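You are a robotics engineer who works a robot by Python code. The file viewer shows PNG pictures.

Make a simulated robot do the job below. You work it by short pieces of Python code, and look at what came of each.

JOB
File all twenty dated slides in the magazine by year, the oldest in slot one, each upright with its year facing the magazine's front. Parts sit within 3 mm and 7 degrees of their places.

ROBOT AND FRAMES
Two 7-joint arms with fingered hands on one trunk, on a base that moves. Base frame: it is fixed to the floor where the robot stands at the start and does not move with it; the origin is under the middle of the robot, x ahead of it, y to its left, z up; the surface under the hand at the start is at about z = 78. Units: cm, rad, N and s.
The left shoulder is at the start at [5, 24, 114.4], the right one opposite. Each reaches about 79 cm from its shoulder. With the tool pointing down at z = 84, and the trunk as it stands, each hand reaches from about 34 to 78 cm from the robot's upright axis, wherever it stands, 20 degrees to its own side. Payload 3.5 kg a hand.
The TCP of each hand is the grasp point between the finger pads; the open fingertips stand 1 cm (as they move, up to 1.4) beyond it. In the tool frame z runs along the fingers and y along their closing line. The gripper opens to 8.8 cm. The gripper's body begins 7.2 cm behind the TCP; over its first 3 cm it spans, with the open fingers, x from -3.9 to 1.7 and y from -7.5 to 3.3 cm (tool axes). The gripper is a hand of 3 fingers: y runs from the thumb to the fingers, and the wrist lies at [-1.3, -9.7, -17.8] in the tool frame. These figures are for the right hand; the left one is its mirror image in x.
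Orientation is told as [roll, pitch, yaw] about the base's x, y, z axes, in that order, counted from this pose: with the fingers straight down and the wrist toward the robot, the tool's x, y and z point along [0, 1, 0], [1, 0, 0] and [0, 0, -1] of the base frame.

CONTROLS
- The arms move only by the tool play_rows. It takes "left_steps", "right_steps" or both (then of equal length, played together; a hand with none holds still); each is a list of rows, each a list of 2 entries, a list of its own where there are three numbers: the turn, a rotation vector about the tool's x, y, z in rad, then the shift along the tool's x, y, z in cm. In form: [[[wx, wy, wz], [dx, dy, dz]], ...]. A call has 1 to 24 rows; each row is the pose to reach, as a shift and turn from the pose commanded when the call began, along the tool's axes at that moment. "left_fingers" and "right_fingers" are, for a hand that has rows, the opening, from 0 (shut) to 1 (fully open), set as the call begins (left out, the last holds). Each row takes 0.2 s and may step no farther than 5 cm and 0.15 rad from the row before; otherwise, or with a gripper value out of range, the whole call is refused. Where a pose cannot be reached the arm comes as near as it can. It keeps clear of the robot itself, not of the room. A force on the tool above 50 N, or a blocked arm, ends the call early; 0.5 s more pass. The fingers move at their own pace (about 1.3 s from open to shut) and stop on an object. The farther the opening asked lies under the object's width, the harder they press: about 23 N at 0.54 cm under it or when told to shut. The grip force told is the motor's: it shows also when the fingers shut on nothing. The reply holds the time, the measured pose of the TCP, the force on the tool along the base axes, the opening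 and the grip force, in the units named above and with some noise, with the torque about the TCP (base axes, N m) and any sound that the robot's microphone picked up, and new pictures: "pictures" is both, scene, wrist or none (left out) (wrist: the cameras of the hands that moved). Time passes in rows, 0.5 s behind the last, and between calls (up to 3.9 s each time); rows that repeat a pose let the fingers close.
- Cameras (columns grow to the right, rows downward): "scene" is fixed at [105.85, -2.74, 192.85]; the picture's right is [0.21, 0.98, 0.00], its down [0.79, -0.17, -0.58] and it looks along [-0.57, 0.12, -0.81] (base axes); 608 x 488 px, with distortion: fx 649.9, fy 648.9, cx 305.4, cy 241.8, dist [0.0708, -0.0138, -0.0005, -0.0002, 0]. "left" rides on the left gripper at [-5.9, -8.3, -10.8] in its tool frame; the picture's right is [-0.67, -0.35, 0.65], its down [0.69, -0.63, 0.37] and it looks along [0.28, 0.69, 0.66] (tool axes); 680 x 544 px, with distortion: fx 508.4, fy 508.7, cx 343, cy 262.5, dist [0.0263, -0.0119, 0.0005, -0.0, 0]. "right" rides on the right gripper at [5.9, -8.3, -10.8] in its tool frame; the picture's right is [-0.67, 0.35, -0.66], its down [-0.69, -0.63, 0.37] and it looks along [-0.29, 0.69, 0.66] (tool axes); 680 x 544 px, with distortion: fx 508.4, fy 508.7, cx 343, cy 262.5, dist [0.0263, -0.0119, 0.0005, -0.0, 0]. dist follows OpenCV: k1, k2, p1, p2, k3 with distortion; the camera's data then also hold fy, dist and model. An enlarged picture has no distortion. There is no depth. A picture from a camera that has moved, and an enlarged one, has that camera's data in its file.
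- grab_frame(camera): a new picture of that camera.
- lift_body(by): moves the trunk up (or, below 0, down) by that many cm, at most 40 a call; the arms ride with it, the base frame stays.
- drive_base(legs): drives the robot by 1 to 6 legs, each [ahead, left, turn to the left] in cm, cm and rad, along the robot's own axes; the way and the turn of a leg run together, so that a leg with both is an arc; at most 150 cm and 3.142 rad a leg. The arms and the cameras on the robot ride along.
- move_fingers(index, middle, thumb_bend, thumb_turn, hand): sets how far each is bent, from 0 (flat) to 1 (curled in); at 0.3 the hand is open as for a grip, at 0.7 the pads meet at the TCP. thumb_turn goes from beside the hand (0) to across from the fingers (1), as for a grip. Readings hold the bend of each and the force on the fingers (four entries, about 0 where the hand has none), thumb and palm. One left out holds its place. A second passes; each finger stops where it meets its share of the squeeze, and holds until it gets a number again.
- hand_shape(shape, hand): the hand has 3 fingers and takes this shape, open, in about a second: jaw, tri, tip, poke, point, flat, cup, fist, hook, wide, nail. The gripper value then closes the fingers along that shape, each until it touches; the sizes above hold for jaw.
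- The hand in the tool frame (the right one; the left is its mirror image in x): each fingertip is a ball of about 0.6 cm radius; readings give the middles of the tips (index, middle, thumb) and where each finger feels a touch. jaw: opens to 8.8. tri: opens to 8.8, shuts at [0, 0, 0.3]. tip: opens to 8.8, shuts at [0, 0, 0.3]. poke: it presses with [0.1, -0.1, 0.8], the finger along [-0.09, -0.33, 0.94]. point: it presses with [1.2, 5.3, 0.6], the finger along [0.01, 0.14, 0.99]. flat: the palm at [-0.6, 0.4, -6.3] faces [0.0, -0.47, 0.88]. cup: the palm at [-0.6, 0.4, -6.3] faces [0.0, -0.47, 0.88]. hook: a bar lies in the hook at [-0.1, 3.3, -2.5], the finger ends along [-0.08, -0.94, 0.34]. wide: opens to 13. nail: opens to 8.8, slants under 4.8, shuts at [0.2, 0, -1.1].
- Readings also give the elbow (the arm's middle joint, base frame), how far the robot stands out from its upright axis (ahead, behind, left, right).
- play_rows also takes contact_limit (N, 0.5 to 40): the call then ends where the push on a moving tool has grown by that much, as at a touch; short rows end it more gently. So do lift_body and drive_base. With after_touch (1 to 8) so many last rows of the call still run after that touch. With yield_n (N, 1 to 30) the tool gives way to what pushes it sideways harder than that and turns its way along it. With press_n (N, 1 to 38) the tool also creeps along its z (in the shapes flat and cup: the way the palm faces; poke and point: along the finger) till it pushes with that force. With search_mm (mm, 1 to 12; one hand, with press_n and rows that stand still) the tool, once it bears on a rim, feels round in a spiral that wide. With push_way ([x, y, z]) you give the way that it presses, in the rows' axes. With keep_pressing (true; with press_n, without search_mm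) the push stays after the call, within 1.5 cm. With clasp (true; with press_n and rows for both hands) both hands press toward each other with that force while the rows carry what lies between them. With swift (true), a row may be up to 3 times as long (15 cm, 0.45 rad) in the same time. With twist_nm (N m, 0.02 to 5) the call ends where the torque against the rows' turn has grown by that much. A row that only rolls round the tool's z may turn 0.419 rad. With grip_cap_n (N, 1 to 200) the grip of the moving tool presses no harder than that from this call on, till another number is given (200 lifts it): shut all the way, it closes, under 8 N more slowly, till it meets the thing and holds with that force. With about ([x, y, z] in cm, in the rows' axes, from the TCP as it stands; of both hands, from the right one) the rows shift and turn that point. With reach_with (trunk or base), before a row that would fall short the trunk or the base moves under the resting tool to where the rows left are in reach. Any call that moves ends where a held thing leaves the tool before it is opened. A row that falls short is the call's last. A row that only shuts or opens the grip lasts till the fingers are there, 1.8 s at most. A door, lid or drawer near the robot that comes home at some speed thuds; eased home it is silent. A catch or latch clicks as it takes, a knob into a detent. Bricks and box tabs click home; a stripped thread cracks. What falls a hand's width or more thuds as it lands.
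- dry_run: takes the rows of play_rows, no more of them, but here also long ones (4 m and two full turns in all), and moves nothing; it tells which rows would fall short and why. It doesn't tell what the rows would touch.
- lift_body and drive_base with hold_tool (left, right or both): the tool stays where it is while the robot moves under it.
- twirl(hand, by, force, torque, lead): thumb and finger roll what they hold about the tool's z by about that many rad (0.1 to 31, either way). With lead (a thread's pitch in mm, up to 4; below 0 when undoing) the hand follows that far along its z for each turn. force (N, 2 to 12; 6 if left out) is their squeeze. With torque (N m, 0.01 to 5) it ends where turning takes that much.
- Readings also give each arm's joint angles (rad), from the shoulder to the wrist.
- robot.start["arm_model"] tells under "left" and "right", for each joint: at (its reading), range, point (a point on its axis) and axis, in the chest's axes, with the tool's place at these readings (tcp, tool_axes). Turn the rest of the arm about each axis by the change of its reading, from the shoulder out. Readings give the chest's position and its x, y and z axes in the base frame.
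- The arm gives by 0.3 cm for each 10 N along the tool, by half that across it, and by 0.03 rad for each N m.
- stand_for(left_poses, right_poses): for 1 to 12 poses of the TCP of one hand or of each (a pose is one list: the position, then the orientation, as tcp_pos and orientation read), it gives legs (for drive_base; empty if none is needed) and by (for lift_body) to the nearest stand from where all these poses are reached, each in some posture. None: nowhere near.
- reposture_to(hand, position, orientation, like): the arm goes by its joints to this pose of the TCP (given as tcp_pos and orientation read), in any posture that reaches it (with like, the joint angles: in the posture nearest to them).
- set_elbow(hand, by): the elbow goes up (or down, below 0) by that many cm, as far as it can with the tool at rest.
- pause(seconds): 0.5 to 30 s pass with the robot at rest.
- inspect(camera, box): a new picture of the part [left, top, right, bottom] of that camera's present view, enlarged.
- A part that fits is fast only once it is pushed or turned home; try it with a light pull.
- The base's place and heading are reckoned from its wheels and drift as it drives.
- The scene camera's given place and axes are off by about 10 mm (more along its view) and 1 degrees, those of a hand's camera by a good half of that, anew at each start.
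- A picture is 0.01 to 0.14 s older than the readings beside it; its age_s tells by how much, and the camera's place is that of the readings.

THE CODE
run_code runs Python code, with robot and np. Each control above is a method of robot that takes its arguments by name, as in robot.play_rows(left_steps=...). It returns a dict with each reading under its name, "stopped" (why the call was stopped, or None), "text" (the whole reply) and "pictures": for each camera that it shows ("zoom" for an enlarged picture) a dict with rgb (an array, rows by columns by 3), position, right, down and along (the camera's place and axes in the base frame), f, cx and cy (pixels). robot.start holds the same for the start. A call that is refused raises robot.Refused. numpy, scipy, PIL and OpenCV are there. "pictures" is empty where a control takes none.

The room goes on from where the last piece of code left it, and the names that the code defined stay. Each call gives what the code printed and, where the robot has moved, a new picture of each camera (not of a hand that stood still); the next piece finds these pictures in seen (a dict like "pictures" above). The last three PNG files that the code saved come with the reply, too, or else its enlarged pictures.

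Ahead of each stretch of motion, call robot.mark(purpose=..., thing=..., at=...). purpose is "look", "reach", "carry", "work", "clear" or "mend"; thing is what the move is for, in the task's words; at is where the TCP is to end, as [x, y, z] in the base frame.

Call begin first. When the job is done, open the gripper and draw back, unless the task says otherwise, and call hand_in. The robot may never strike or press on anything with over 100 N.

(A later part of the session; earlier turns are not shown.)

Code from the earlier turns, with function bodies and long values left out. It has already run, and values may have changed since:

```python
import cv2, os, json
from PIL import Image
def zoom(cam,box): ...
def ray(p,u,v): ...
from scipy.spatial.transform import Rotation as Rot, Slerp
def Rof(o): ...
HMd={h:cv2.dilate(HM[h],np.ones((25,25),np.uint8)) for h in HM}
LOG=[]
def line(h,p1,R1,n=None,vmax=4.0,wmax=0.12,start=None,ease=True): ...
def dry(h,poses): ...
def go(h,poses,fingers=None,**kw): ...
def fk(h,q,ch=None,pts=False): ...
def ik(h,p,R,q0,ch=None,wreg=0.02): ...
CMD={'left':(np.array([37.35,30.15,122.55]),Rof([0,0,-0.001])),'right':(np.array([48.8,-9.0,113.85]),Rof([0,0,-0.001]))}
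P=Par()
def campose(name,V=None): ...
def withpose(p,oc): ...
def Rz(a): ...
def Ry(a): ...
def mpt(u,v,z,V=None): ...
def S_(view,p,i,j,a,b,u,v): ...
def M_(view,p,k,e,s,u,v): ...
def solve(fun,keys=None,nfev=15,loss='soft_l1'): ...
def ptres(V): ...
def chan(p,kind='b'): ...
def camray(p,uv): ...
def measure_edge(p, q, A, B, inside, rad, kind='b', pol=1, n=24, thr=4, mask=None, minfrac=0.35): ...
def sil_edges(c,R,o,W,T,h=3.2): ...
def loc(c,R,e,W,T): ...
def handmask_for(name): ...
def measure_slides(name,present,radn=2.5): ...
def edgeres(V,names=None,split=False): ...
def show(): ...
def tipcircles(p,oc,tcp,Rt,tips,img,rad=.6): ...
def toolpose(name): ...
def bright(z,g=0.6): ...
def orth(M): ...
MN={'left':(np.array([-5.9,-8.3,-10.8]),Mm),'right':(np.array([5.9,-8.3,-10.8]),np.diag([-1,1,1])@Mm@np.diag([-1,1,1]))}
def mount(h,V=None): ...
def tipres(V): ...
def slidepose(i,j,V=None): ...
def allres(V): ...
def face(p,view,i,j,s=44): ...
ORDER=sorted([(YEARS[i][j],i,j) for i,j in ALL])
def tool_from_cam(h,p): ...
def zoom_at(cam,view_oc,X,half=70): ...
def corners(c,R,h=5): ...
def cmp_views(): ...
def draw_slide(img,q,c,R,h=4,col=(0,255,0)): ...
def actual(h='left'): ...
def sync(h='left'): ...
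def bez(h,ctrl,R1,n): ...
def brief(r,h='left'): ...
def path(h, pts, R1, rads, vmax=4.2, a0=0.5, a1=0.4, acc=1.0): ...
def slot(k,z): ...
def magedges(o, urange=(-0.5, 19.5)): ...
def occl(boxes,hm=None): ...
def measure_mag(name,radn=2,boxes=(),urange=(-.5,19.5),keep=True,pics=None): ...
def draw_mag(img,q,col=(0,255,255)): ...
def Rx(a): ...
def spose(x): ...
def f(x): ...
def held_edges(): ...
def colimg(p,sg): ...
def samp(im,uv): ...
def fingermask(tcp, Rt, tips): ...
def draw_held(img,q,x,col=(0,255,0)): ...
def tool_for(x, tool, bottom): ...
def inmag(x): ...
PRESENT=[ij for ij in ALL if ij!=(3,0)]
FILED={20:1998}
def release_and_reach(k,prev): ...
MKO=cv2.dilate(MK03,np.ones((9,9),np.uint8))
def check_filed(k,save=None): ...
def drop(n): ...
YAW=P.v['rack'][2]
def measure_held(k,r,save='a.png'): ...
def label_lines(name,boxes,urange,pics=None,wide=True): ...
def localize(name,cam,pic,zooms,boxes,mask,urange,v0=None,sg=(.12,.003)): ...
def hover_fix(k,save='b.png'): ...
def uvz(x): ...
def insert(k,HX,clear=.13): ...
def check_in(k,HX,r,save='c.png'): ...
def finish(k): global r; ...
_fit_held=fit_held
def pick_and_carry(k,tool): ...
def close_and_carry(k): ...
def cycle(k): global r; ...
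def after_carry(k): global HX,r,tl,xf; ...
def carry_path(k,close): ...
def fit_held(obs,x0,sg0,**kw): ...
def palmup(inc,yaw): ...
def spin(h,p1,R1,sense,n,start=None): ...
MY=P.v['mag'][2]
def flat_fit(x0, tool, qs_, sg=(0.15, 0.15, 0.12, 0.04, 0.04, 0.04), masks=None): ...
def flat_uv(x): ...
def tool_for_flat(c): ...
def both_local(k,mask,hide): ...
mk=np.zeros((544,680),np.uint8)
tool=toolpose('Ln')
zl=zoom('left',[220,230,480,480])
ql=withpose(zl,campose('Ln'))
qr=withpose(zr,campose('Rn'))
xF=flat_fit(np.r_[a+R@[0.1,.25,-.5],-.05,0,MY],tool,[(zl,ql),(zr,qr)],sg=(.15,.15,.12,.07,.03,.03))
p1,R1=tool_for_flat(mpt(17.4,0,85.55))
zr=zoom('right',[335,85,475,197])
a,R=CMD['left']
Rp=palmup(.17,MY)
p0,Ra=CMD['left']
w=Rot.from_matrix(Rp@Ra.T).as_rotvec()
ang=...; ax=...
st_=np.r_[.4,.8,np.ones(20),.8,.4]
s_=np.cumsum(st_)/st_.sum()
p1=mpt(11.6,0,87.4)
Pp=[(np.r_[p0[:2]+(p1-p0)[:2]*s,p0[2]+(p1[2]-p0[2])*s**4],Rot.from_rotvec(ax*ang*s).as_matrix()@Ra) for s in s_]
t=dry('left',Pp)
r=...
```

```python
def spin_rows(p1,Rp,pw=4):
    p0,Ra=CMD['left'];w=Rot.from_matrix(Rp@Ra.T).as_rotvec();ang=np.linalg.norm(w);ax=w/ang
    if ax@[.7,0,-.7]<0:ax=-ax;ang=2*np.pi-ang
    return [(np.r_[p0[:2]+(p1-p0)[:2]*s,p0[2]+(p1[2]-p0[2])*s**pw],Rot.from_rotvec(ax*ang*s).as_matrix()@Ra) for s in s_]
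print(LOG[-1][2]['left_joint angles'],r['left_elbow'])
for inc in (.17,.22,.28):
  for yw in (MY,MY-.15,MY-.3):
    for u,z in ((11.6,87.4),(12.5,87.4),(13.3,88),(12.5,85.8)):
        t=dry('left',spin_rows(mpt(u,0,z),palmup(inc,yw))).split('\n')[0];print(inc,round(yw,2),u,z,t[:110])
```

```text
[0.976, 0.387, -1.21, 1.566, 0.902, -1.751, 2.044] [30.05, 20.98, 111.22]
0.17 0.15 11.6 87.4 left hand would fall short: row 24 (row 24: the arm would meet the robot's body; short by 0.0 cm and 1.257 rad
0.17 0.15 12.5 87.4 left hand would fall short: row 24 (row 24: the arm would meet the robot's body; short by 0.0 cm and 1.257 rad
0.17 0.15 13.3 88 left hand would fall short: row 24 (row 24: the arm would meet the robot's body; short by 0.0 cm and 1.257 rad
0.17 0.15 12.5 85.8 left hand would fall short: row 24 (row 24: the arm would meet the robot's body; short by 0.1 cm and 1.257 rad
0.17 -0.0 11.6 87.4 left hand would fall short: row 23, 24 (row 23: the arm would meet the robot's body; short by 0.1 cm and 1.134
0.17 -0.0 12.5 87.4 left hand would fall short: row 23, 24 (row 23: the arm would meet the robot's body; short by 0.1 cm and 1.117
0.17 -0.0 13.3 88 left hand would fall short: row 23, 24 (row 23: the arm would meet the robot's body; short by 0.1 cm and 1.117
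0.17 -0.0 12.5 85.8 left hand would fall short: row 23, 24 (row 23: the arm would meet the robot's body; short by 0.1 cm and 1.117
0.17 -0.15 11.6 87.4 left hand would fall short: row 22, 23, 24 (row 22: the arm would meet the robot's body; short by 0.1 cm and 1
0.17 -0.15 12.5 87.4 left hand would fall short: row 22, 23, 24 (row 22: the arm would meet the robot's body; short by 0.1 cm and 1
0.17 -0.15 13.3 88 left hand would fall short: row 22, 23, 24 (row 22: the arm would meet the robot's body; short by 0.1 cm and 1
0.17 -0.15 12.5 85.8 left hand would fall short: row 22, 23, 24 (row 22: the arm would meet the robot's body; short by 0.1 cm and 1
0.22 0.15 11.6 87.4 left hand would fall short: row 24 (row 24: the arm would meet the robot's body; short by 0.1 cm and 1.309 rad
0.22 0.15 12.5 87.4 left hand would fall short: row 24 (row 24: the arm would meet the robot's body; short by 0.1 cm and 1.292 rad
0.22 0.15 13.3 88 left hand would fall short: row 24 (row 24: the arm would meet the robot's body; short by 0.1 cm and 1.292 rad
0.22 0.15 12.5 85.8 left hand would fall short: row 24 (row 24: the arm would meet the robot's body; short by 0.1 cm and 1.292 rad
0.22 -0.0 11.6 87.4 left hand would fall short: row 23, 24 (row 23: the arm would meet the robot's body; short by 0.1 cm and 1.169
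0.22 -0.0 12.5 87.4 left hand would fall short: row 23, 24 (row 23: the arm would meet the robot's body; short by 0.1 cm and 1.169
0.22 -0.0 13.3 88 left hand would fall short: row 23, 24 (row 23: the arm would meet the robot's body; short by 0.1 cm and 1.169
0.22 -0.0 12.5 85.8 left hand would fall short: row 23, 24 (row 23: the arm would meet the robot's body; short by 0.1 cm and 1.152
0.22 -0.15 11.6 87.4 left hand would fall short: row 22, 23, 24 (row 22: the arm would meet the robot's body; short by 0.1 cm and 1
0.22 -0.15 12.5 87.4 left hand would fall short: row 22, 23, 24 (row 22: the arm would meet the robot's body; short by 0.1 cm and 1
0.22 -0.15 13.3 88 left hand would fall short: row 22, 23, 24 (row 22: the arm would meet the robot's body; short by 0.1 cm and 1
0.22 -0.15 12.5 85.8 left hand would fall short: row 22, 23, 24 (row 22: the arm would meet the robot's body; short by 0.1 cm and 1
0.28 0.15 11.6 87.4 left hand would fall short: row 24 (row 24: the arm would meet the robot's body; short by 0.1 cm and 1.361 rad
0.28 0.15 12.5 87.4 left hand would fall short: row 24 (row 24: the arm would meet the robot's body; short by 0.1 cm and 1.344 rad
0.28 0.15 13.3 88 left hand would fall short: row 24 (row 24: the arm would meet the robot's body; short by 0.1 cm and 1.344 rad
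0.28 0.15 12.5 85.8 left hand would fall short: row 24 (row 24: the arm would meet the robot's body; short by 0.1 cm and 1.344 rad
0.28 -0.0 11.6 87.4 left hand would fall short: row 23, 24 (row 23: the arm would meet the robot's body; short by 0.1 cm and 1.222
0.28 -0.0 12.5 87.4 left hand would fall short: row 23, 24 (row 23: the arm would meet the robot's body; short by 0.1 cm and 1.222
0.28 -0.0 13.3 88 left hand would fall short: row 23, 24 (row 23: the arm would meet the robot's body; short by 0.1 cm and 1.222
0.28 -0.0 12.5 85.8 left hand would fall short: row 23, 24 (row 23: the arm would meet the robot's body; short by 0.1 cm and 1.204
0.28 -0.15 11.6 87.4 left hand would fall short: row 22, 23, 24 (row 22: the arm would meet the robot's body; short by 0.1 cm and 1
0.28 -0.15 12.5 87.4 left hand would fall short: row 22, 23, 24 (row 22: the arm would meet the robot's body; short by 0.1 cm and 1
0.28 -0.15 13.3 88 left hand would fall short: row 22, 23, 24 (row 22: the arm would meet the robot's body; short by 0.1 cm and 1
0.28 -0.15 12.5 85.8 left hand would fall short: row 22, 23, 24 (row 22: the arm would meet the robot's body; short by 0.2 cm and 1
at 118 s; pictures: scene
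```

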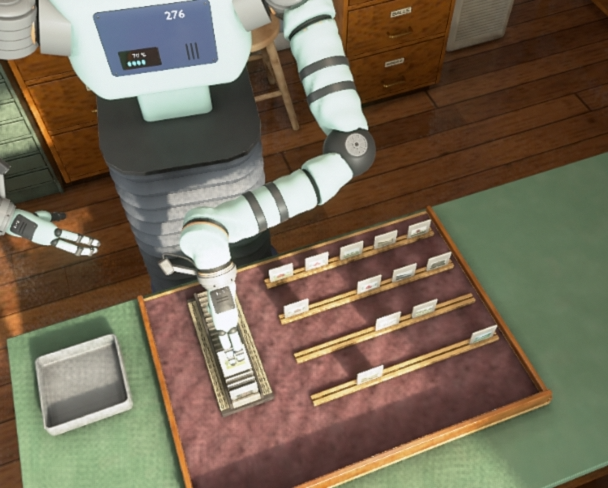

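```python
CH=(np.array(r['chest position']),np.array(r['chest axes']).T)
q0=np.array(r['left_joint angles']);print(q0)
Rp=palmup(.17,MY)
for n in (6,12,22):
    Pp=spin('left',mpt(13,0,88),Rp,1,n);Pp+=line('left',mpt(15.5,0,85.4),Rp,n=2,start=Pp[-1],ease=False);print(n,dry('left',Pp).split('\n')[0][:200])
q=q0.copy()
for p_,R_ in spin('left',mpt(12.5,0,87),Rp,1,12):
    q,e=ik('left',p_,R_,q);a_,R2,Pj=fk('left',q,pts=True);cam=a_+R2@MN['left'][0];d=Pj[3]-Pj[5];d/=np.linalg.norm(d);v=cam-Pj[5];t=max(0,v@d)
    print(q.round(2),round(e,2),Pj[3].round(0),'cam-forearm',round(np.linalg.norm(v-t*d),1),round(t,1))
```

```text
[ 0.976  0.387 -1.21   1.564  0.902 -1.751  2.044]
6 left hand would fall short: row 6, 7, 8 (row 6: the arm would meet the robot's body; short by 0.1 cm and 1.274 rad; another posture of the arm reaches the last pose; with reach_with the robot looks fo
12 left hand would fall short: row 12, 13, 14 (row 12: the arm would meet the robot's body; short by 0.0 cm and 1.257 rad; another posture of the arm reaches the last pose; with reach_with the robot look
22 left hand would fall short: row 22, 23, 24 (row 22: the arm would meet the robot's body; short by 0.0 cm and 1.274 rad; another posture of the arm reaches the last pose; with reach_with the robot look
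[ 1.03  0.37 -1.28  1.53  0.94 -1.73  1.83] 0.0 [ 31.  20. 113.] cam-forearm 10.1 0
[ 1.08  0.35 -1.34  1.49  0.97 -1.72  1.62] 0.0 [ 32.  19. 114.] cam-forearm 10.1 0
[ 1.13  0.32 -1.41  1.46  0.99 -1.7   1.41] 0.0 [ 32.  18. 115.] cam-forearm 10.1 0
[ 1.17  0.29 -1.48  1.44  1.   -1.69  1.21] 0.0 [ 33.  16. 115.] cam-forearm 10.1 0
[ 1.2   0.26 -1.55  1.42  1.02 -1.67  1.  ] 0.0 [ 33.  15. 116.] cam-forearm 10.1 0
[ 1.23  0.24 -1.62  1.41  1.02 -1.66  0.8 ] 0.0 [ 33.  14. 116.] cam-forearm 10.1 0
[ 1.26  0.21 -1.69  1.41  1.03 -1.64  0.61] 0.0 [ 33.  14. 117.] cam-forearm 10.1 0.7
[ 1.28  0.19 -1.76  1.42  1.03 -1.62  0.41] 0.0 [ 33.  13. 117.] cam-forearm 9.9 1.9
[ 1.31  0.18 -1.83  1.43  1.03 -1.59  0.22] 0.0 [ 34.  12. 118.] cam-forearm 9.7 2.9
[ 1.34  0.17 -1.9   1.45  1.02 -1.57  0.02] 0.0 [ 34.  12. 118.] cam-forearm 9.4 3.6
[ 1.37  0.16 -1.98  1.48  1.01 -1.53 -0.17] 0.0 [ 34.  11. 119.] cam-forearm 9.2 4.1
[ 1.4   0.15 -2.05  1.51  1.   -1.49 -0.36] 0.0 [ 34.  11. 120.] cam-forearm 9.1 4.4
at 118 s; pictures: scene
```

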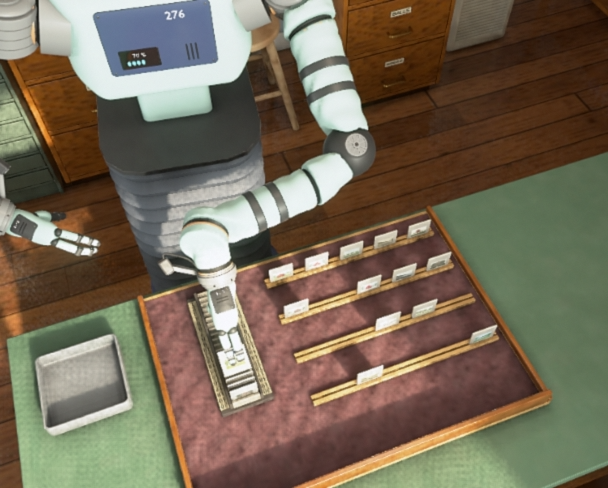

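```python
def rows_of(h,poses):
    p0,Rc=CMD[h];out=[];prev=np.zeros(3)
    for p,R in poses:
        w=Rot.from_matrix(Rc.T@R).as_rotvec();n=np.linalg.norm(w)
        if n>2:
            w2=w/n*(n-2*np.pi)
            if np.linalg.norm(w2-prev)<np.linalg.norm(w-prev):w=w2
        prev=w;out.append([w.round(5).tolist(),(Rc.T@(np.array(p)-p0)).round(4).tolist()])
    return out
Pp=spin_rows(mpt(11.8,0,87.0),Rp);t=dry('left',Pp);print(t)
if 'every row' in t:
    r=go('left',Pp,fingers=0.25);brief(r);print(r['left_joint angles'])
```

```text
every row is in reach
left fingertips at the last pose, as now bent (base frame): [[46.2, -5.7, 82.3], [46.6, -7.0, 82.5], [47.8, -5.9, 92.1]]
{'stopped': None, 't': 123.0, 'tcp_pos': [46.73, -6.03, 87.27], 'orientation': [-0.018, 1.402, -3.014], 'contact_force': [-0.1, 1.4, -0.1], 'gripper_width': 2.21, 'gripper_force': 0.1, 'finger forces': [0.0, 0.1, 0.0, 0.1, 0.1, 0.1], 'fingertips': [[-0.54, 1.67, 0.35], [0.9, 1.59, 0.28], [-0.01, -1.65, 0.22]], 'elbow': [34.12, 11.41, 119.37]}
   > left joints allow a turn about the tool's z of: [1.047, -3.142]
[1.398, 0.155, -2.03, 1.543, 1.016, -1.545, -0.347]
at 123 s; pictures: scene, left
```

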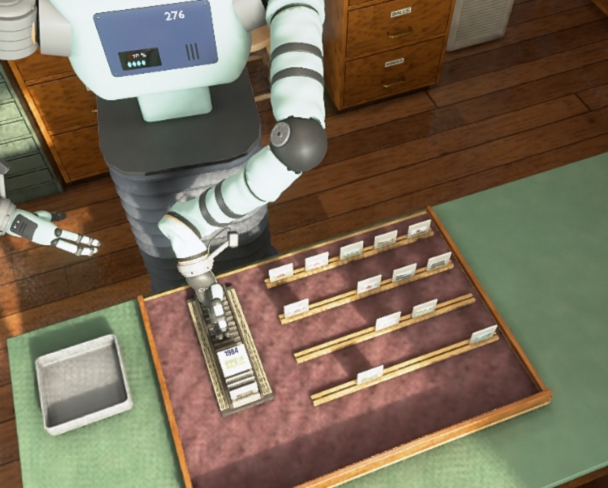

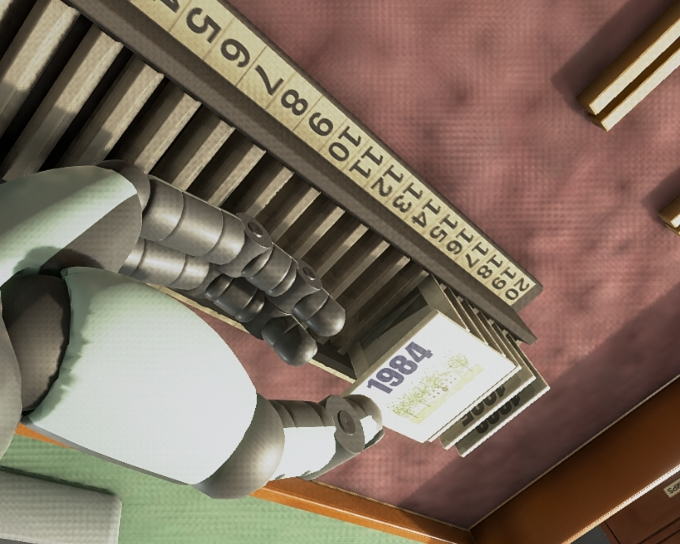

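```python
a,R,p=actual();boxes=[(slot(m,85.2),Rz(YAW)) for m in FILED]
zl2=zoom('left',[140,0,560,336]);print(localize('Ln','left',p,[zl2],boxes,MKO,(0,19.5),sg=(.2,.005)),P.v['v_Ln'],P.sd['v_Ln'])
pr=robot.grab_frame(camera='right')['pictures']['right'];zr=zoom('right',[265,85,475,253]);print(localize('Rn','right',pr,[zr],boxes,HMd['right'],(-.5,6),np.array([0.018,0.13,-0.008,-0.001,0.001,0]),sg=(.05,.002)),P.v['v_Rn'])
tool=toolpose('Ln');a,R=tool;qr=withpose(zr,campose('Rn'));zs_=zoom('scene',[195,315,275,379]);qs=withpose(zs_,campose('sc'))
xF=flat_fit(np.r_[mpt(17.5,0,85.36),0,0,MY],tool,[(zr,qr),(zs_,qs)],sg=(.2,.2,.05,.01,.01,.04),masks=[None,lambda q,X:X[:,2]<85.35]);print(flat_uv(xF))
m=P.v['mag'];Zi=Rz(-m[2]);O=np.array([m[0],m[1],0])
print('tcp uvz',Zi@(a-O),[Zi@(a+R@t-O) for t in np.array(r['left_fingertips'])])
im=bright(zr,.7);tipcircles(zr,campose('Rn'),a,R,r['left_fingertips'],im);draw_mag(im,qr);Image.fromarray(im).save('b.png')
im=bright(zl2,.8);draw_mag(im,withpose(zl2,campose('Ln')));Image.fromarray(im).save('c.png')
```

```text
(57, 22, 0.65) [ 0.137 -0.114  0.025 -0.001  0.003  0.003] [0.005 0.008 0.011 0.001 0.001 0.   ]
(9, 0, 0.66) [ 0.014  0.136 -0.009 -0.001  0.001  0.   ]
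(array([17.521,  0.   , 85.33 ]), array([-0.205, -1.735, -0.434]))
tcp uvz [11.734 -0.143 87.239] [array([11.788,  0.4  , 85.534]), array([11.734, -1.041, 85.623]), array([12.237, -0.136, 88.826])]
at 123 s; pictures: a.png, b.png, c.png
```

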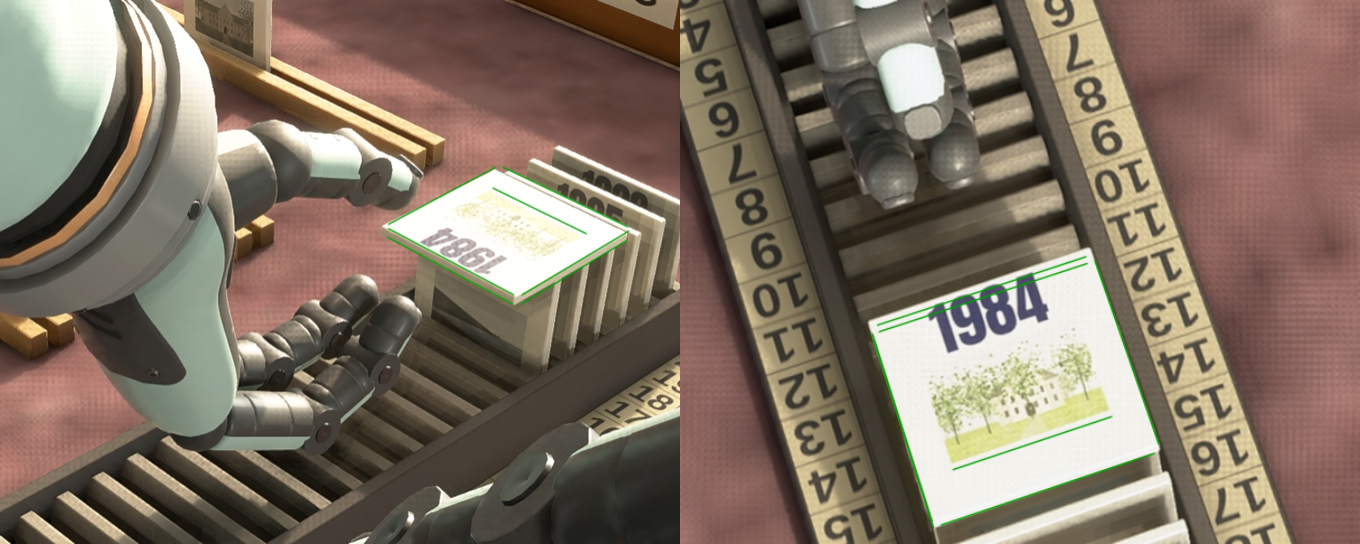

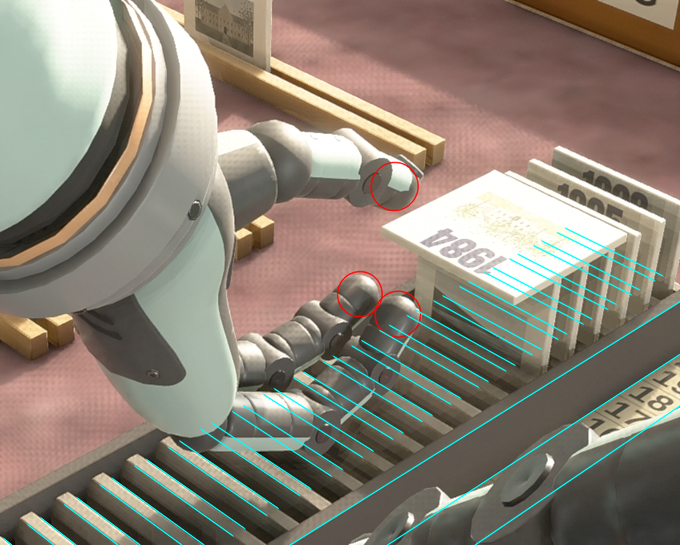

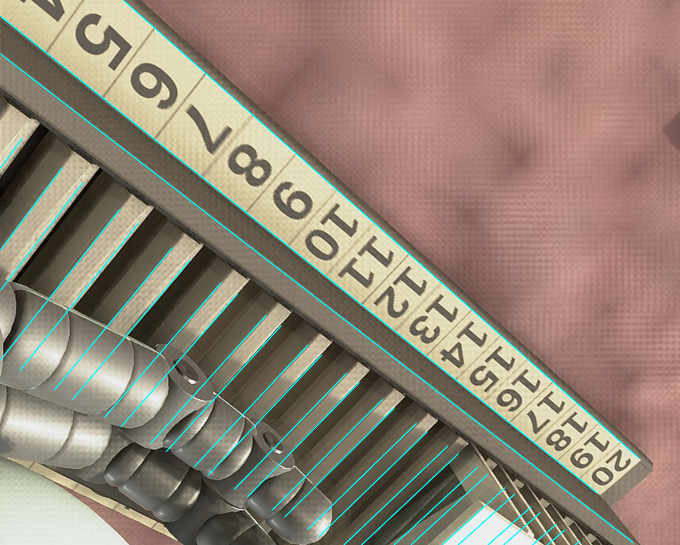

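```python
def atv(q,u,v,vv):
    o,d=ray(q,u,v);o=Zi@(o-O);d=Zi@d;return o+d*(vv-o[1])/d[1]
for nm,uv,vv in (('DIP',(385,377),-1.8),('PIP',(325,435),-1.85),('PIP low',(325,453),-1.85),('phal low',(260,450),-1.4),('MCP low',(195,451),-1.5),('MCP low',(195,451),-1.0)):print(nm,atv(qr,*uv,vv))
```

```text
DIP [10.554 -1.8   84.549]
PIP [ 8.306 -1.85  83.823]
PIP low [ 8.345 -1.85  83.212]
phal low [ 6.404 -1.4   84.073]
MCP low [ 4.115 -1.5   85.307]
MCP low [ 4.559 -1.    84.783]
at 123 s; pictures: none, as the robot has not moved
```

```python
drop('Ln');drop('Rn');CMD['left']=tool
Rg=palmup(.436,MY);pg=mpt(13.4,0.05,85.5)
Pp=line('left',pg+[0,0,.9]-Rz(MY)@[.6,0,0],Rg,n=3,ease=False);Pp+=line('left',pg,Rg,n=3,start=Pp[-1],ease=False);print(dry('left',Pp).split('\n')[0])
r=go('left',Pp,fingers=1.35/8.8,contact_limit=2);brief(r)
def palm_state(r):
    a,R,p=actual();boxes=[(slot(m,85.2),Rz(YAW)) for m in FILED]
    zl2=zoom('left',[140,0,560,336]);print(localize('Ln','left',p,[zl2],boxes,MKO,(0,19.5),sg=(.2,.005)),P.v['v_Ln'])
    tool=toolpose('Ln');a,R=tool;print('tcp uvz',Zi@(a-O),[Zi@(a+R@t-O) for t in np.array(r['left_fingertips'])]);drop('Ln')
    zr=zoom('right',[300,105,450,225]);Image.fromarray(bright(zr,.8)).save('a.png');return tool
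tool=palm_state(r)
```

```text
every row is in reach
{'stopped': None, 't': 124.7, 'tcp_pos': [48.6, -5.68, 85.36], 'orientation': [0.01, 1.143, -2.983], 'contact_force': [-1.0, -0.5, 0.5], 'gripper_width': 1.32, 'gripper_force': 0.1, 'finger forces': [0.0, 0.0, 0.0, 0.0, 0.0, 0.0], 'fingertips': [[-0.58, 1.36, 0.24], [0.83, 1.33, 0.44], [-0.01, -1.31, 0.23]], 'elbow': [34.53, 13.22, 120.27]}
   > left joints allow a turn about the tool's z of: [1.222, -3.142]
(50, 24, 0.42) [ 0.038 -0.226 -0.152  0.01   0.     0.003]
tcp uvz [13.443 -0.113 85.28 ] [array([13.096,  0.472, 83.946]), array([13.295, -0.937, 83.884]), array([14.196, -0.106, 86.377])]
at 125 s; pictures: scene, left, a.png
```

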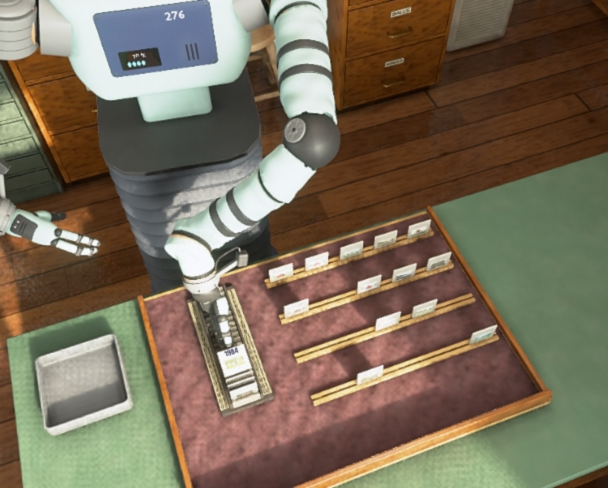

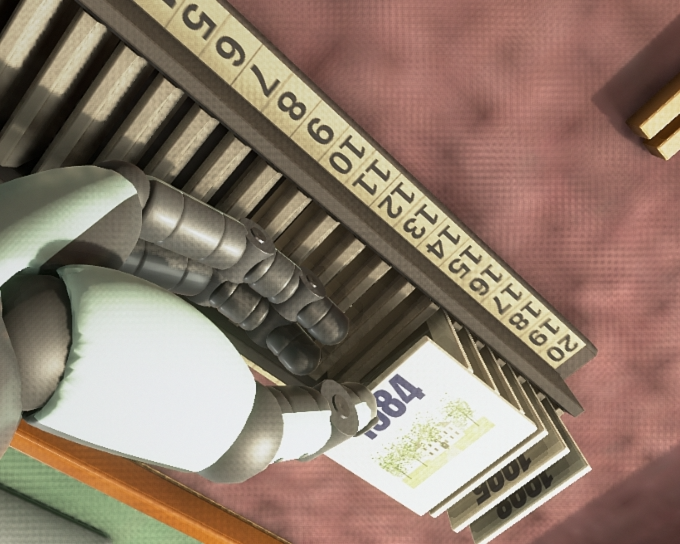

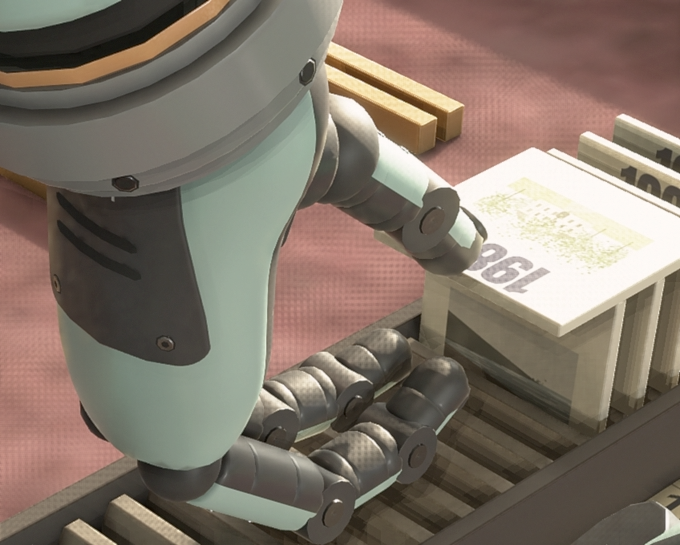

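```python
CMD['left']=tool
r=go('left',line('left',mpt(15.6,0.05,85.55),Rg,n=4),contact_limit=1.5);brief(r)
tool=palm_state(r);b=Zi@(tool[0]-O)
if not r['stopped'] and abs(b[0]-15.6)<.2 and abs(b[2]-85.5)<.22:
    r=go('left',[CMD['left']]*3,fingers=0.0,grip_cap_n=6);brief(r);print(r.get('left_touch'));tool=palm_state(r)
```

```text
{'stopped': None, 't': 126.1, 'tcp_pos': [50.64, -5.26, 85.72], 'orientation': [0.015, 1.129, -2.99], 'contact_force': [0.3, -0.1, -0.6], 'gripper_width': 1.42, 'gripper_force': 0.2, 'finger forces': [0.0, 0.1, 0.1, 0.0, 0.0, 0.0], 'fingertips': [[-0.58, 1.36, 0.24], [0.95, 1.36, 0.26], [0.01, -1.42, 0.41]], 'elbow': [34.46, 14.18, 120.7]}
   > left joints allow a turn about the tool's z of: [1.396, -3.142]
(48, 24, 0.43) [-0.025 -0.219 -0.109  0.009 -0.     0.003]
tcp uvz [15.616  0.104 85.58 ] [array([15.256,  0.688, 84.248]), array([15.265, -0.842, 84.237]), array([16.593,  0.087, 86.689])]
{'stopped': None, 't': 128.0, 'tcp_pos': [50.6, -5.29, 85.74], 'orientation': [0.016, 1.129, -2.991], 'contact_force': [-0.1, -0.3, 0.8], 'gripper_width': 0.08, 'gripper_force': 5.7, 'finger forces': [2.6, 2.2, 0.0, 0.1, 5.2, 0.0], 'fingertips': [[-0.48, 0.5, 0.33], [1.1, 0.63, 0.25], [-0.03, -0.62, 0.14]], 'elbow': [34.46, 14.18, 120.7]}
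   > left joints allow a turn about the tool's z of: [1.396, -3.142]
[[-0.46, 0.21, 0.21], [1.07, 0.18, 0.19], [-0.06, -0.23, 0.42]]
(48, 24, 0.47) [-0.026 -0.213 -0.107  0.008 -0.     0.003]
tcp uvz [15.581  0.084 85.597] [array([15.669,  0.564, 85.004]), array([15.532, -1.015, 84.919]), array([15.972,  0.111, 86.098])]
at 128 s; pictures: scene, left, a.png
```

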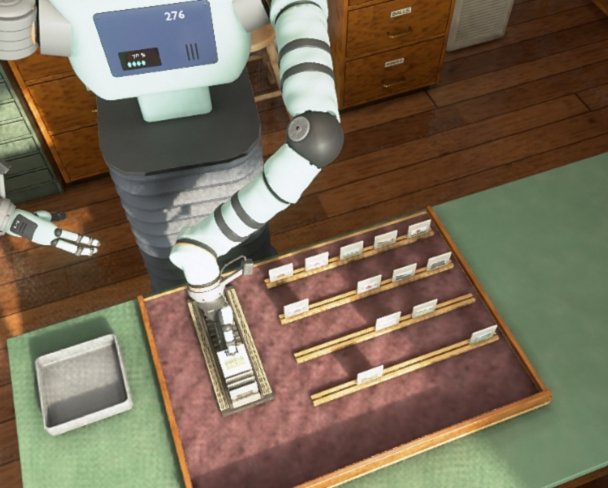

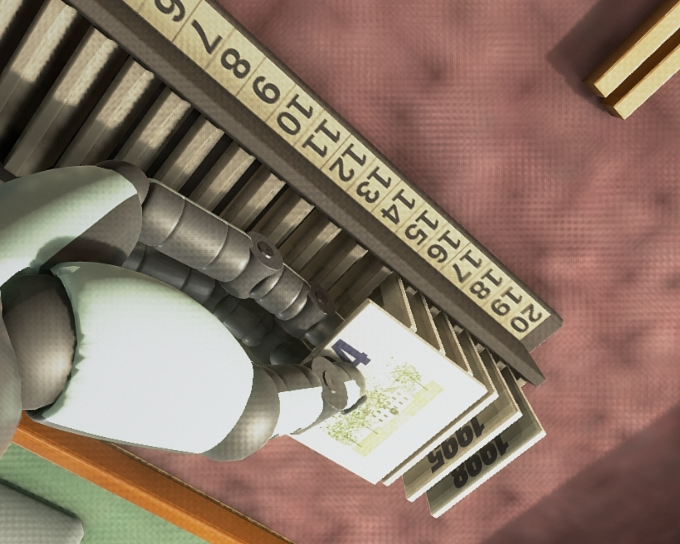

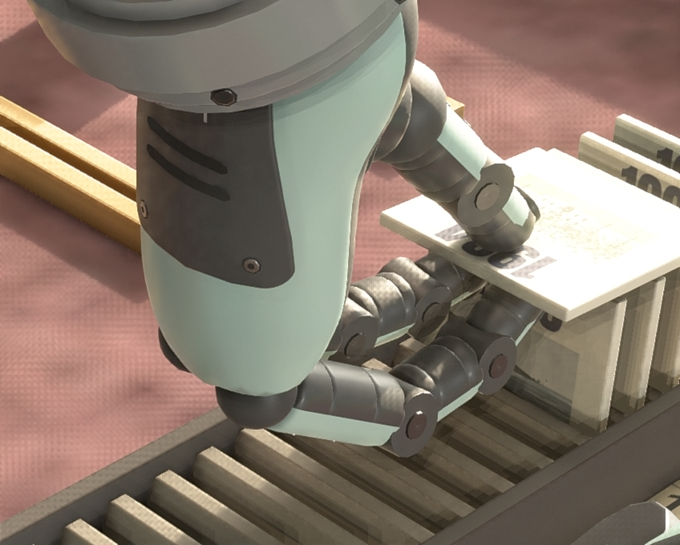

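```python
CMD['left']=tool;a,R=tool
robot.mark(purpose='mend',thing='slide 1984 to slot 14',at=slot(14,86.4).tolist())
zs=[.3,.9,1.8,3,4.2,5.1,5.6];th=[.41,.35,.27,.2,.17,.17,.17]
Pp=[(a+[0,0,z]-Rz(MY)@[.12*z,0,0],palmup(t,MY)) for z,t in zip(zs,th)];print(dry('left',Pp).split('\n')[0])
r=go('left',Pp);brief(r);print(r.get('left_touch'))
zr=zoom('right',[300,40,470,176]);Image.fromarray(bright(zr,.8)).save('a.png')
```

```text
every row is in reach
{'stopped': None, 't': 129.9, 'tcp_pos': [49.93, -5.05, 91.35], 'orientation': [0.044, 1.401, -2.954], 'contact_force': [0.2, 0.6, -0.8], 'gripper_width': 0.04, 'gripper_force': 5.9, 'finger forces': [2.9, 1.7, 0.0, 0.0, 4.4, 0.0], 'fingertips': [[-0.48, 0.5, 0.33], [0.96, 0.49, 0.34], [-0.13, -0.62, 0.16]], 'elbow': [35.02, 13.44, 122.68]}
   > left joints allow a turn about the tool's z of: [1.396, -3.316]
[[-0.52, 0.2, 0.31], [0.9, 0.1, 0.33], [-0.05, -0.2, 0.32]]
at 130 s; pictures: scene, left, a.png
```

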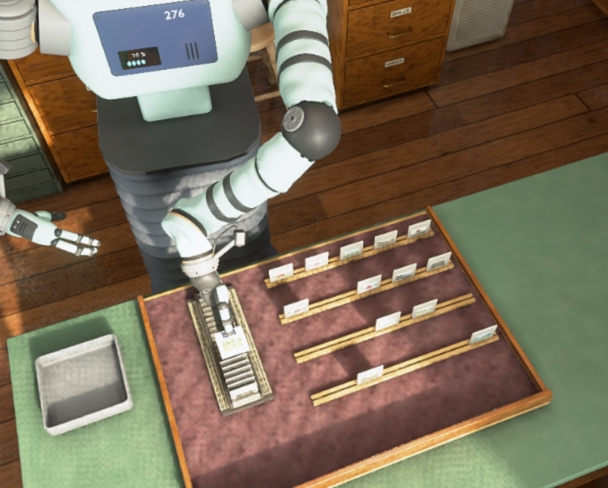

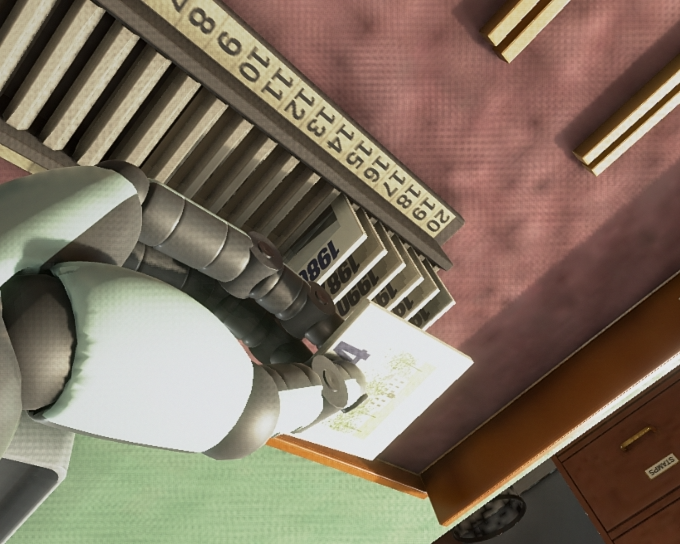

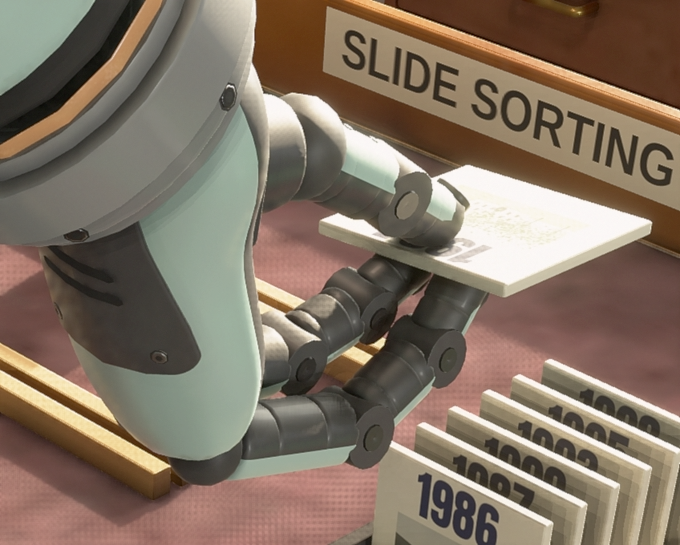

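```python
sync();p0,Ra=CMD['left'];Rs_=Rof([0,-.1,MY]);p1=slot(14,91.0)+Rz(MY)@[-.7,0,0]
w=Rot.from_matrix(Rs_@Ra.T).as_rotvec();ang=np.linalg.norm(w);ax=w/ang
if ax@[.7,0,-.7]>0:ax=-ax;ang=2*np.pi-ang
Pp=[(p0+(p1-p0)*s,Rot.from_rotvec(ax*ang*s).as_matrix()@Ra) for s in s_];t=dry('left',Pp);print(ang,t)
if 'every row' in t:
    r=go('left',Pp);brief(r)
    if min(r['left_finger forces'][0],r['left_finger forces'][4])>.8:
        r=go('left',line('left',slot(14,88.2)+Rz(MY)@[-.15,.05,0],Rs_,n=3));brief(r);print(r['left_joint angles']);HX=measure_held(14,r)
```

```text
3.1372444919929645 every row is in reach
left fingertips at the last pose, as now bent (base frame): [[50.8, -6.1, 90.8], [50.5, -4.7, 90.7], [49.6, -5.9, 90.7]]
{'stopped': None, 't': 135.1, 'tcp_pos': [50.15, -5.78, 91.01], 'orientation': [-0.005, -0.105, 0.145], 'contact_force': [-0.4, -1.2, -0.5], 'gripper_width': 0.2, 'gripper_force': 6.4, 'finger forces': [3.2, 1.6, 0.0, 0.0, 5.0, 0.0], 'fingertips': [[-0.48, 0.5, 0.33], [0.96, 0.49, 0.34], [-0.01, -0.63, 0.23]], 'elbow': [28.78, 20.97, 109.49]}
   > left joints allow a turn about the tool's z of: [1.222, -1.047]
{'stopped': None, 't': 136.0, 'tcp_pos': [50.72, -5.64, 88.24], 'orientation': [-0.003, -0.105, 0.144], 'contact_force': [-0.3, 0.7, 0.1], 'gripper_width': 0.2, 'gripper_force': 5.9, 'finger forces': [3.1, 1.7, 0.0, 0.0, 5.0, 0.0], 'fingertips': [[-0.48, 0.5, 0.33], [0.96, 0.49, 0.34], [-0.01, -0.63, 0.23]], 'elbow': [28.67, 20.5, 109.34]}
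   > left joints allow a turn about the tool's z of: [1.222, -1.222]
[0.904, 0.354, -1.23, 1.527, 0.682, -1.686, 2.047]
edges (33, 10, 0.61) (15, 0, 0.9) vL [ 0.071 -0.222  0.017  0.011  0.001  0.001] score 738 spread [0.    0.001 0.   ] top in tool [ 0.225  0.029 -0.629] yaw by tips 0.151 0.184
slot 14 du -0.17 dv -0.18 zb 83.75 roll/tilt/yaw deg [-1.8  0.6  2.2]
at 136 s; pictures: scene, left, a.png
```

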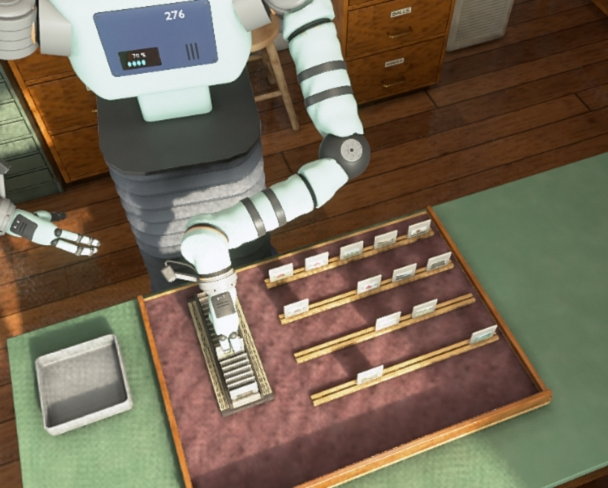

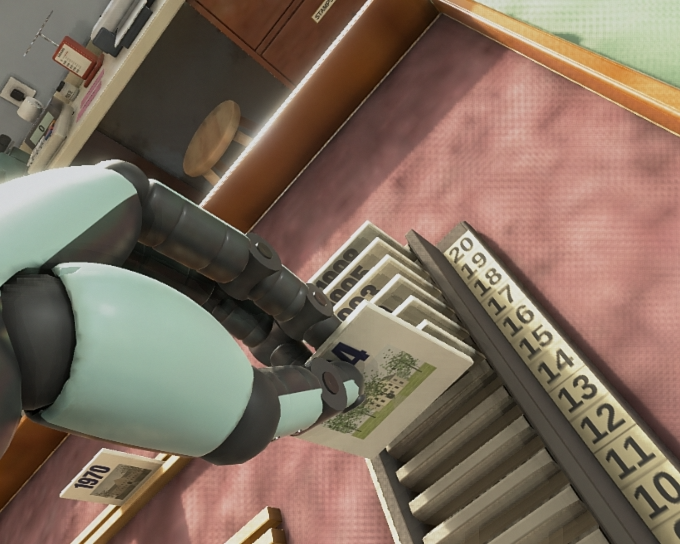

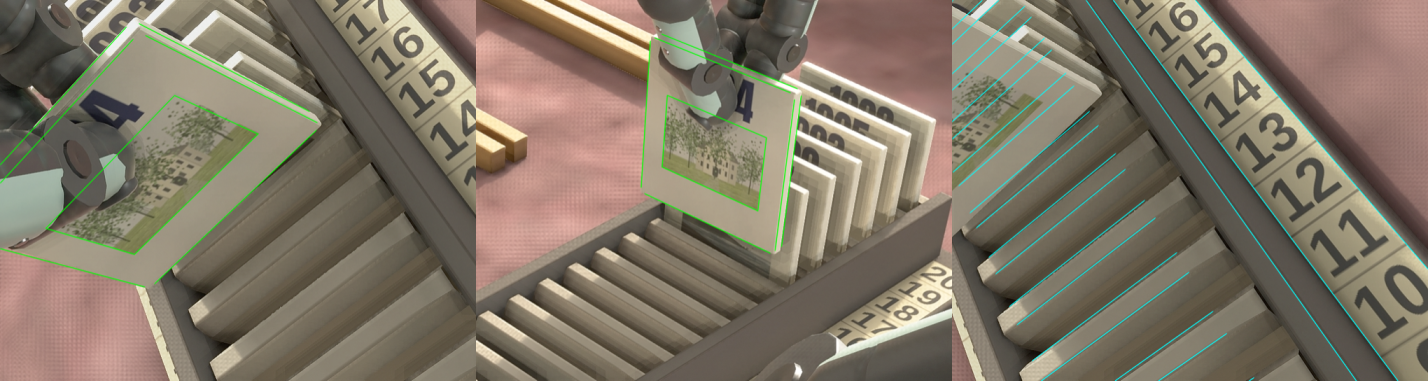

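```python
r,xf,tl,ok=insert(14,HX,clear=.06);b,e=uvz(xf);print(ok,b,e,r.get('left_touch'))
if not r['stopped'] and abs(b[0]-13*1.202)<.16 and abs(b[1])<.15 and b[2]<81.9:print(finish(14))
```

```text
aim bottom z 81.79 force [0.0, 0.1, 0.4] [3.0, 1.7, 0.0, 0.0, 4.6, 0.1]
(32, 10, 0.63) (14, 0, 0.76) rigid: slot 14 du 0.10 dv 0.03 zb 81.81 roll/tilt/yaw deg [ 0.1 -0.   0.3] 
   fit: slot 14 du 0.06 dv 0.02 zb 81.83 roll/tilt/yaw deg [ 0.4  0.4 -0.6]
False [15.683  0.024 81.83 ] [ 0.364  0.435 -0.596] [[-0.52, 0.09, 0.19], [0.91, 0.09, 0.24], [0.09, -0.18, 0.31]]
t 142.2 None elbow [15.35, 43.31, 118.82] q [0.552, 1.269, -1.201, 2.059, 0.557, -1.127, 1.852] []
SEATED 1984 slot 14 du -0.01 dv -0.02 zb 80.18 roll/tilt/yaw deg [-0.5  0.2 -0.6]
True
at 142 s; pictures: scene, left, c.png, d.png
```

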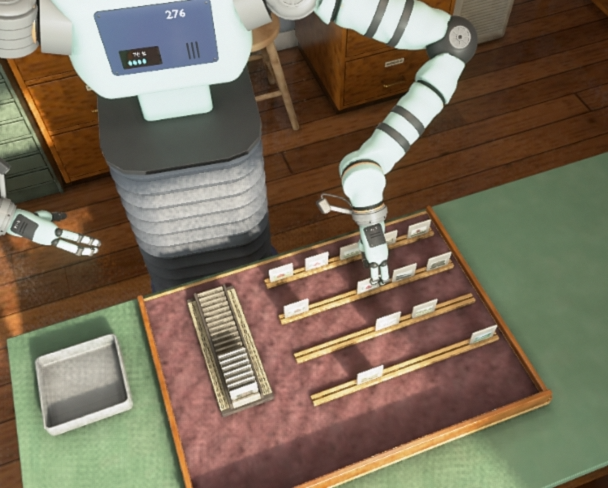

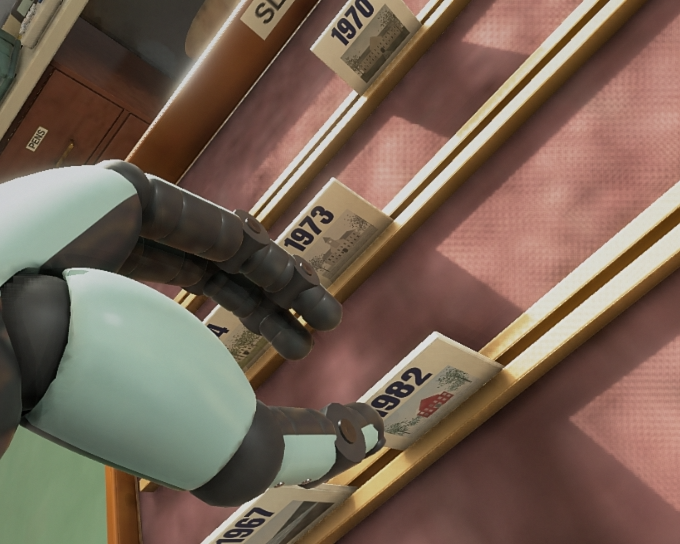

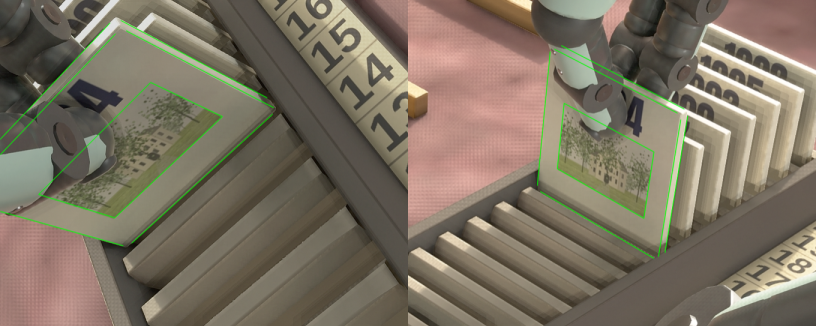

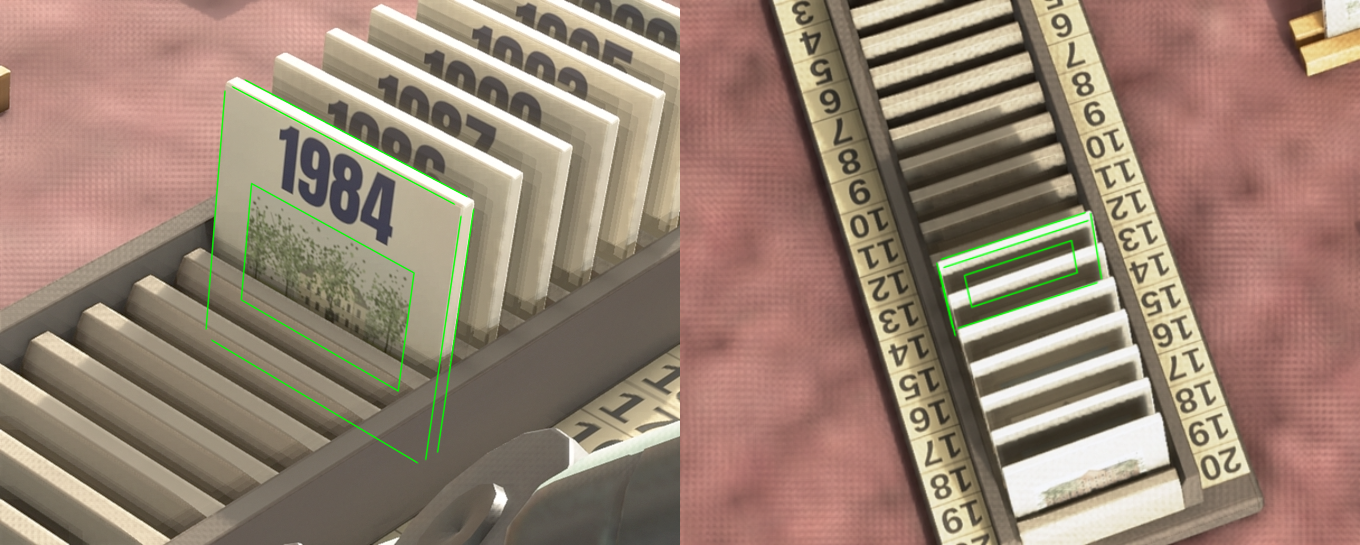

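```python
def carry_path(k,close=False):
    a=CMD['left'][0];Zm=Rz(P.v['mag'][2]);hov=slot(k,88.0)+Zm@[-.05,.12,0];via=slot(k,91.0)+Zm@[-.85,.12,0]
    return path('left',[np.r_[a[:2],91.0],via,hov],Rof([0,-.04,P.v['mag'][2]]),[(3,4.5),(2.5,1.5)],vmax=3.4,a0=.4,acc=.7)
def pick_and_carry(k,tool):
    yr,i,j=ORDER[k-1];c,Rs=slidepose(i,j);CMD['left']=tool;g=c+Rs@[.0,0,-.47];Rg=Rof([0,0,P.v['rack'][2]])
    robot.mark(purpose='reach',thing=f'slide {yr}',at=g.tolist())
    r=go('left',line('left',g,Rg,n=3))
    if r['stopped']:return r
    tl,ok=hover_fix(k);d=Rs.T@(tl[0]-c)
    if not ok or d[2]>-.25 or d[2]<-.75 or abs(d[0])>.35: print('grasp pose off',d);return None
    return close_and_carry(k)
def close_and_carry(k):
    yr,i,j=ORDER[k-1];r=go('left',[CMD['left']]*2,fingers=0.0,grip_cap_n=6);f=r['left_finger forces'];print('closed',f,r['left_fingertips'],r['left_contact_force'])
    if r['stopped'] or min(f[0],f[1])<.5 or f[4]<2.5:print('grip not confirmed');return None
    return carry(k)
def carry(k):
    yr,i,j=ORDER[k-1];sync();Pp=carry_path(k);t=dry('left',Pp)
    if 'every row' not in t: print(t);return None
    robot.mark(purpose='carry',thing=f'slide {yr} to slot {k}',at=slot(k,86.3).tolist())
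    r=go('left',Pp);PRESENT.remove((i,j));return r
def fit_held(obs,x0,sg0,**kw):
    if list(sg0)==[.1,.14,.16,.015,.07,.025]:
        x0=np.array(x0);x0[2]+=.3;x0[4]+=.05;x0[5]=.5*x0[5]+.5*YAW+.02;sg0=[.12,.14,.16,.03,.06,.055];kw['N']=900;kw['it']=10
    return _fit_held(obs,x0,sg0,**kw)
def after_carry(k):
    global r,HX,xf,tl
    if r is None or r['stopped']:print('pick stopped');return False
    print('grip',r['left_finger forces'],'elbow',r['left_elbow'],'q',r['left_joint angles'],[l for l in r['text'].split('\n') if 'sound' in l or 'reach' in l or 'hear' in l])
    if min(r['left_finger forces'][0],r['left_finger forces'][1],r['left_finger forces'][4])<.4:print('weak grip');return False
    HX=measure_held(k,r);x,(a,Rt),tips=HX;t=Rt.T@(x[:3]-a);b,e=uvz(x)
    if not(abs(t[0])<.5 and abs(t[1])<.45 and -.8<t[2]<.13 and np.abs(e).max()<8 and abs(b[0]-(k-1)*1.202)<1.1):print('held check failed');return False
    r,xf,tl,ok=insert(k,HX,clear=.08);b,e=uvz(xf)
    if r['stopped'] or abs(b[0]-(k-1)*1.202)>.17 or abs(b[1])>.16 or b[2]>81.93 or np.abs(e).max()>2.5:print('insert check failed');return False
    return finish(k)
print(cycle(13))
```

```text
hover 1982 cem [-0.125  0.068 -0.069] [0.    0.001 0.   ] edges 6 [-0.108  0.092 -0.126  0.001  0.002  0.002] tcp-slide [0.1   0.064 2.323]
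hover 1982 cem [-0.258 -0.083 -0.11 ] [0.005 0.003 0.008] edges 4 [-0.232 -0.052 -0.094  0.    -0.     0.002] tcp-slide [-0.239 -0.108 -0.407]
closed [2.0, 3.8, 0.0, 0.0, 5.4, 0.1] [[-0.55, 0.53, 0.39], [1.0, 0.43, 0.41], [0.04, -0.7, 0.23]] [0.5, -0.8, 0.8]
grip [0.0, 0.1, 0.0, 0.1, 0.0, 0.0] elbow [29.36, 20.71, 110.03] q [0.93, 0.368, -1.255, 1.541, 0.782, -1.703, 2.07] []
weak grip
False
at 149 s; pictures: scene, left, b.png
```

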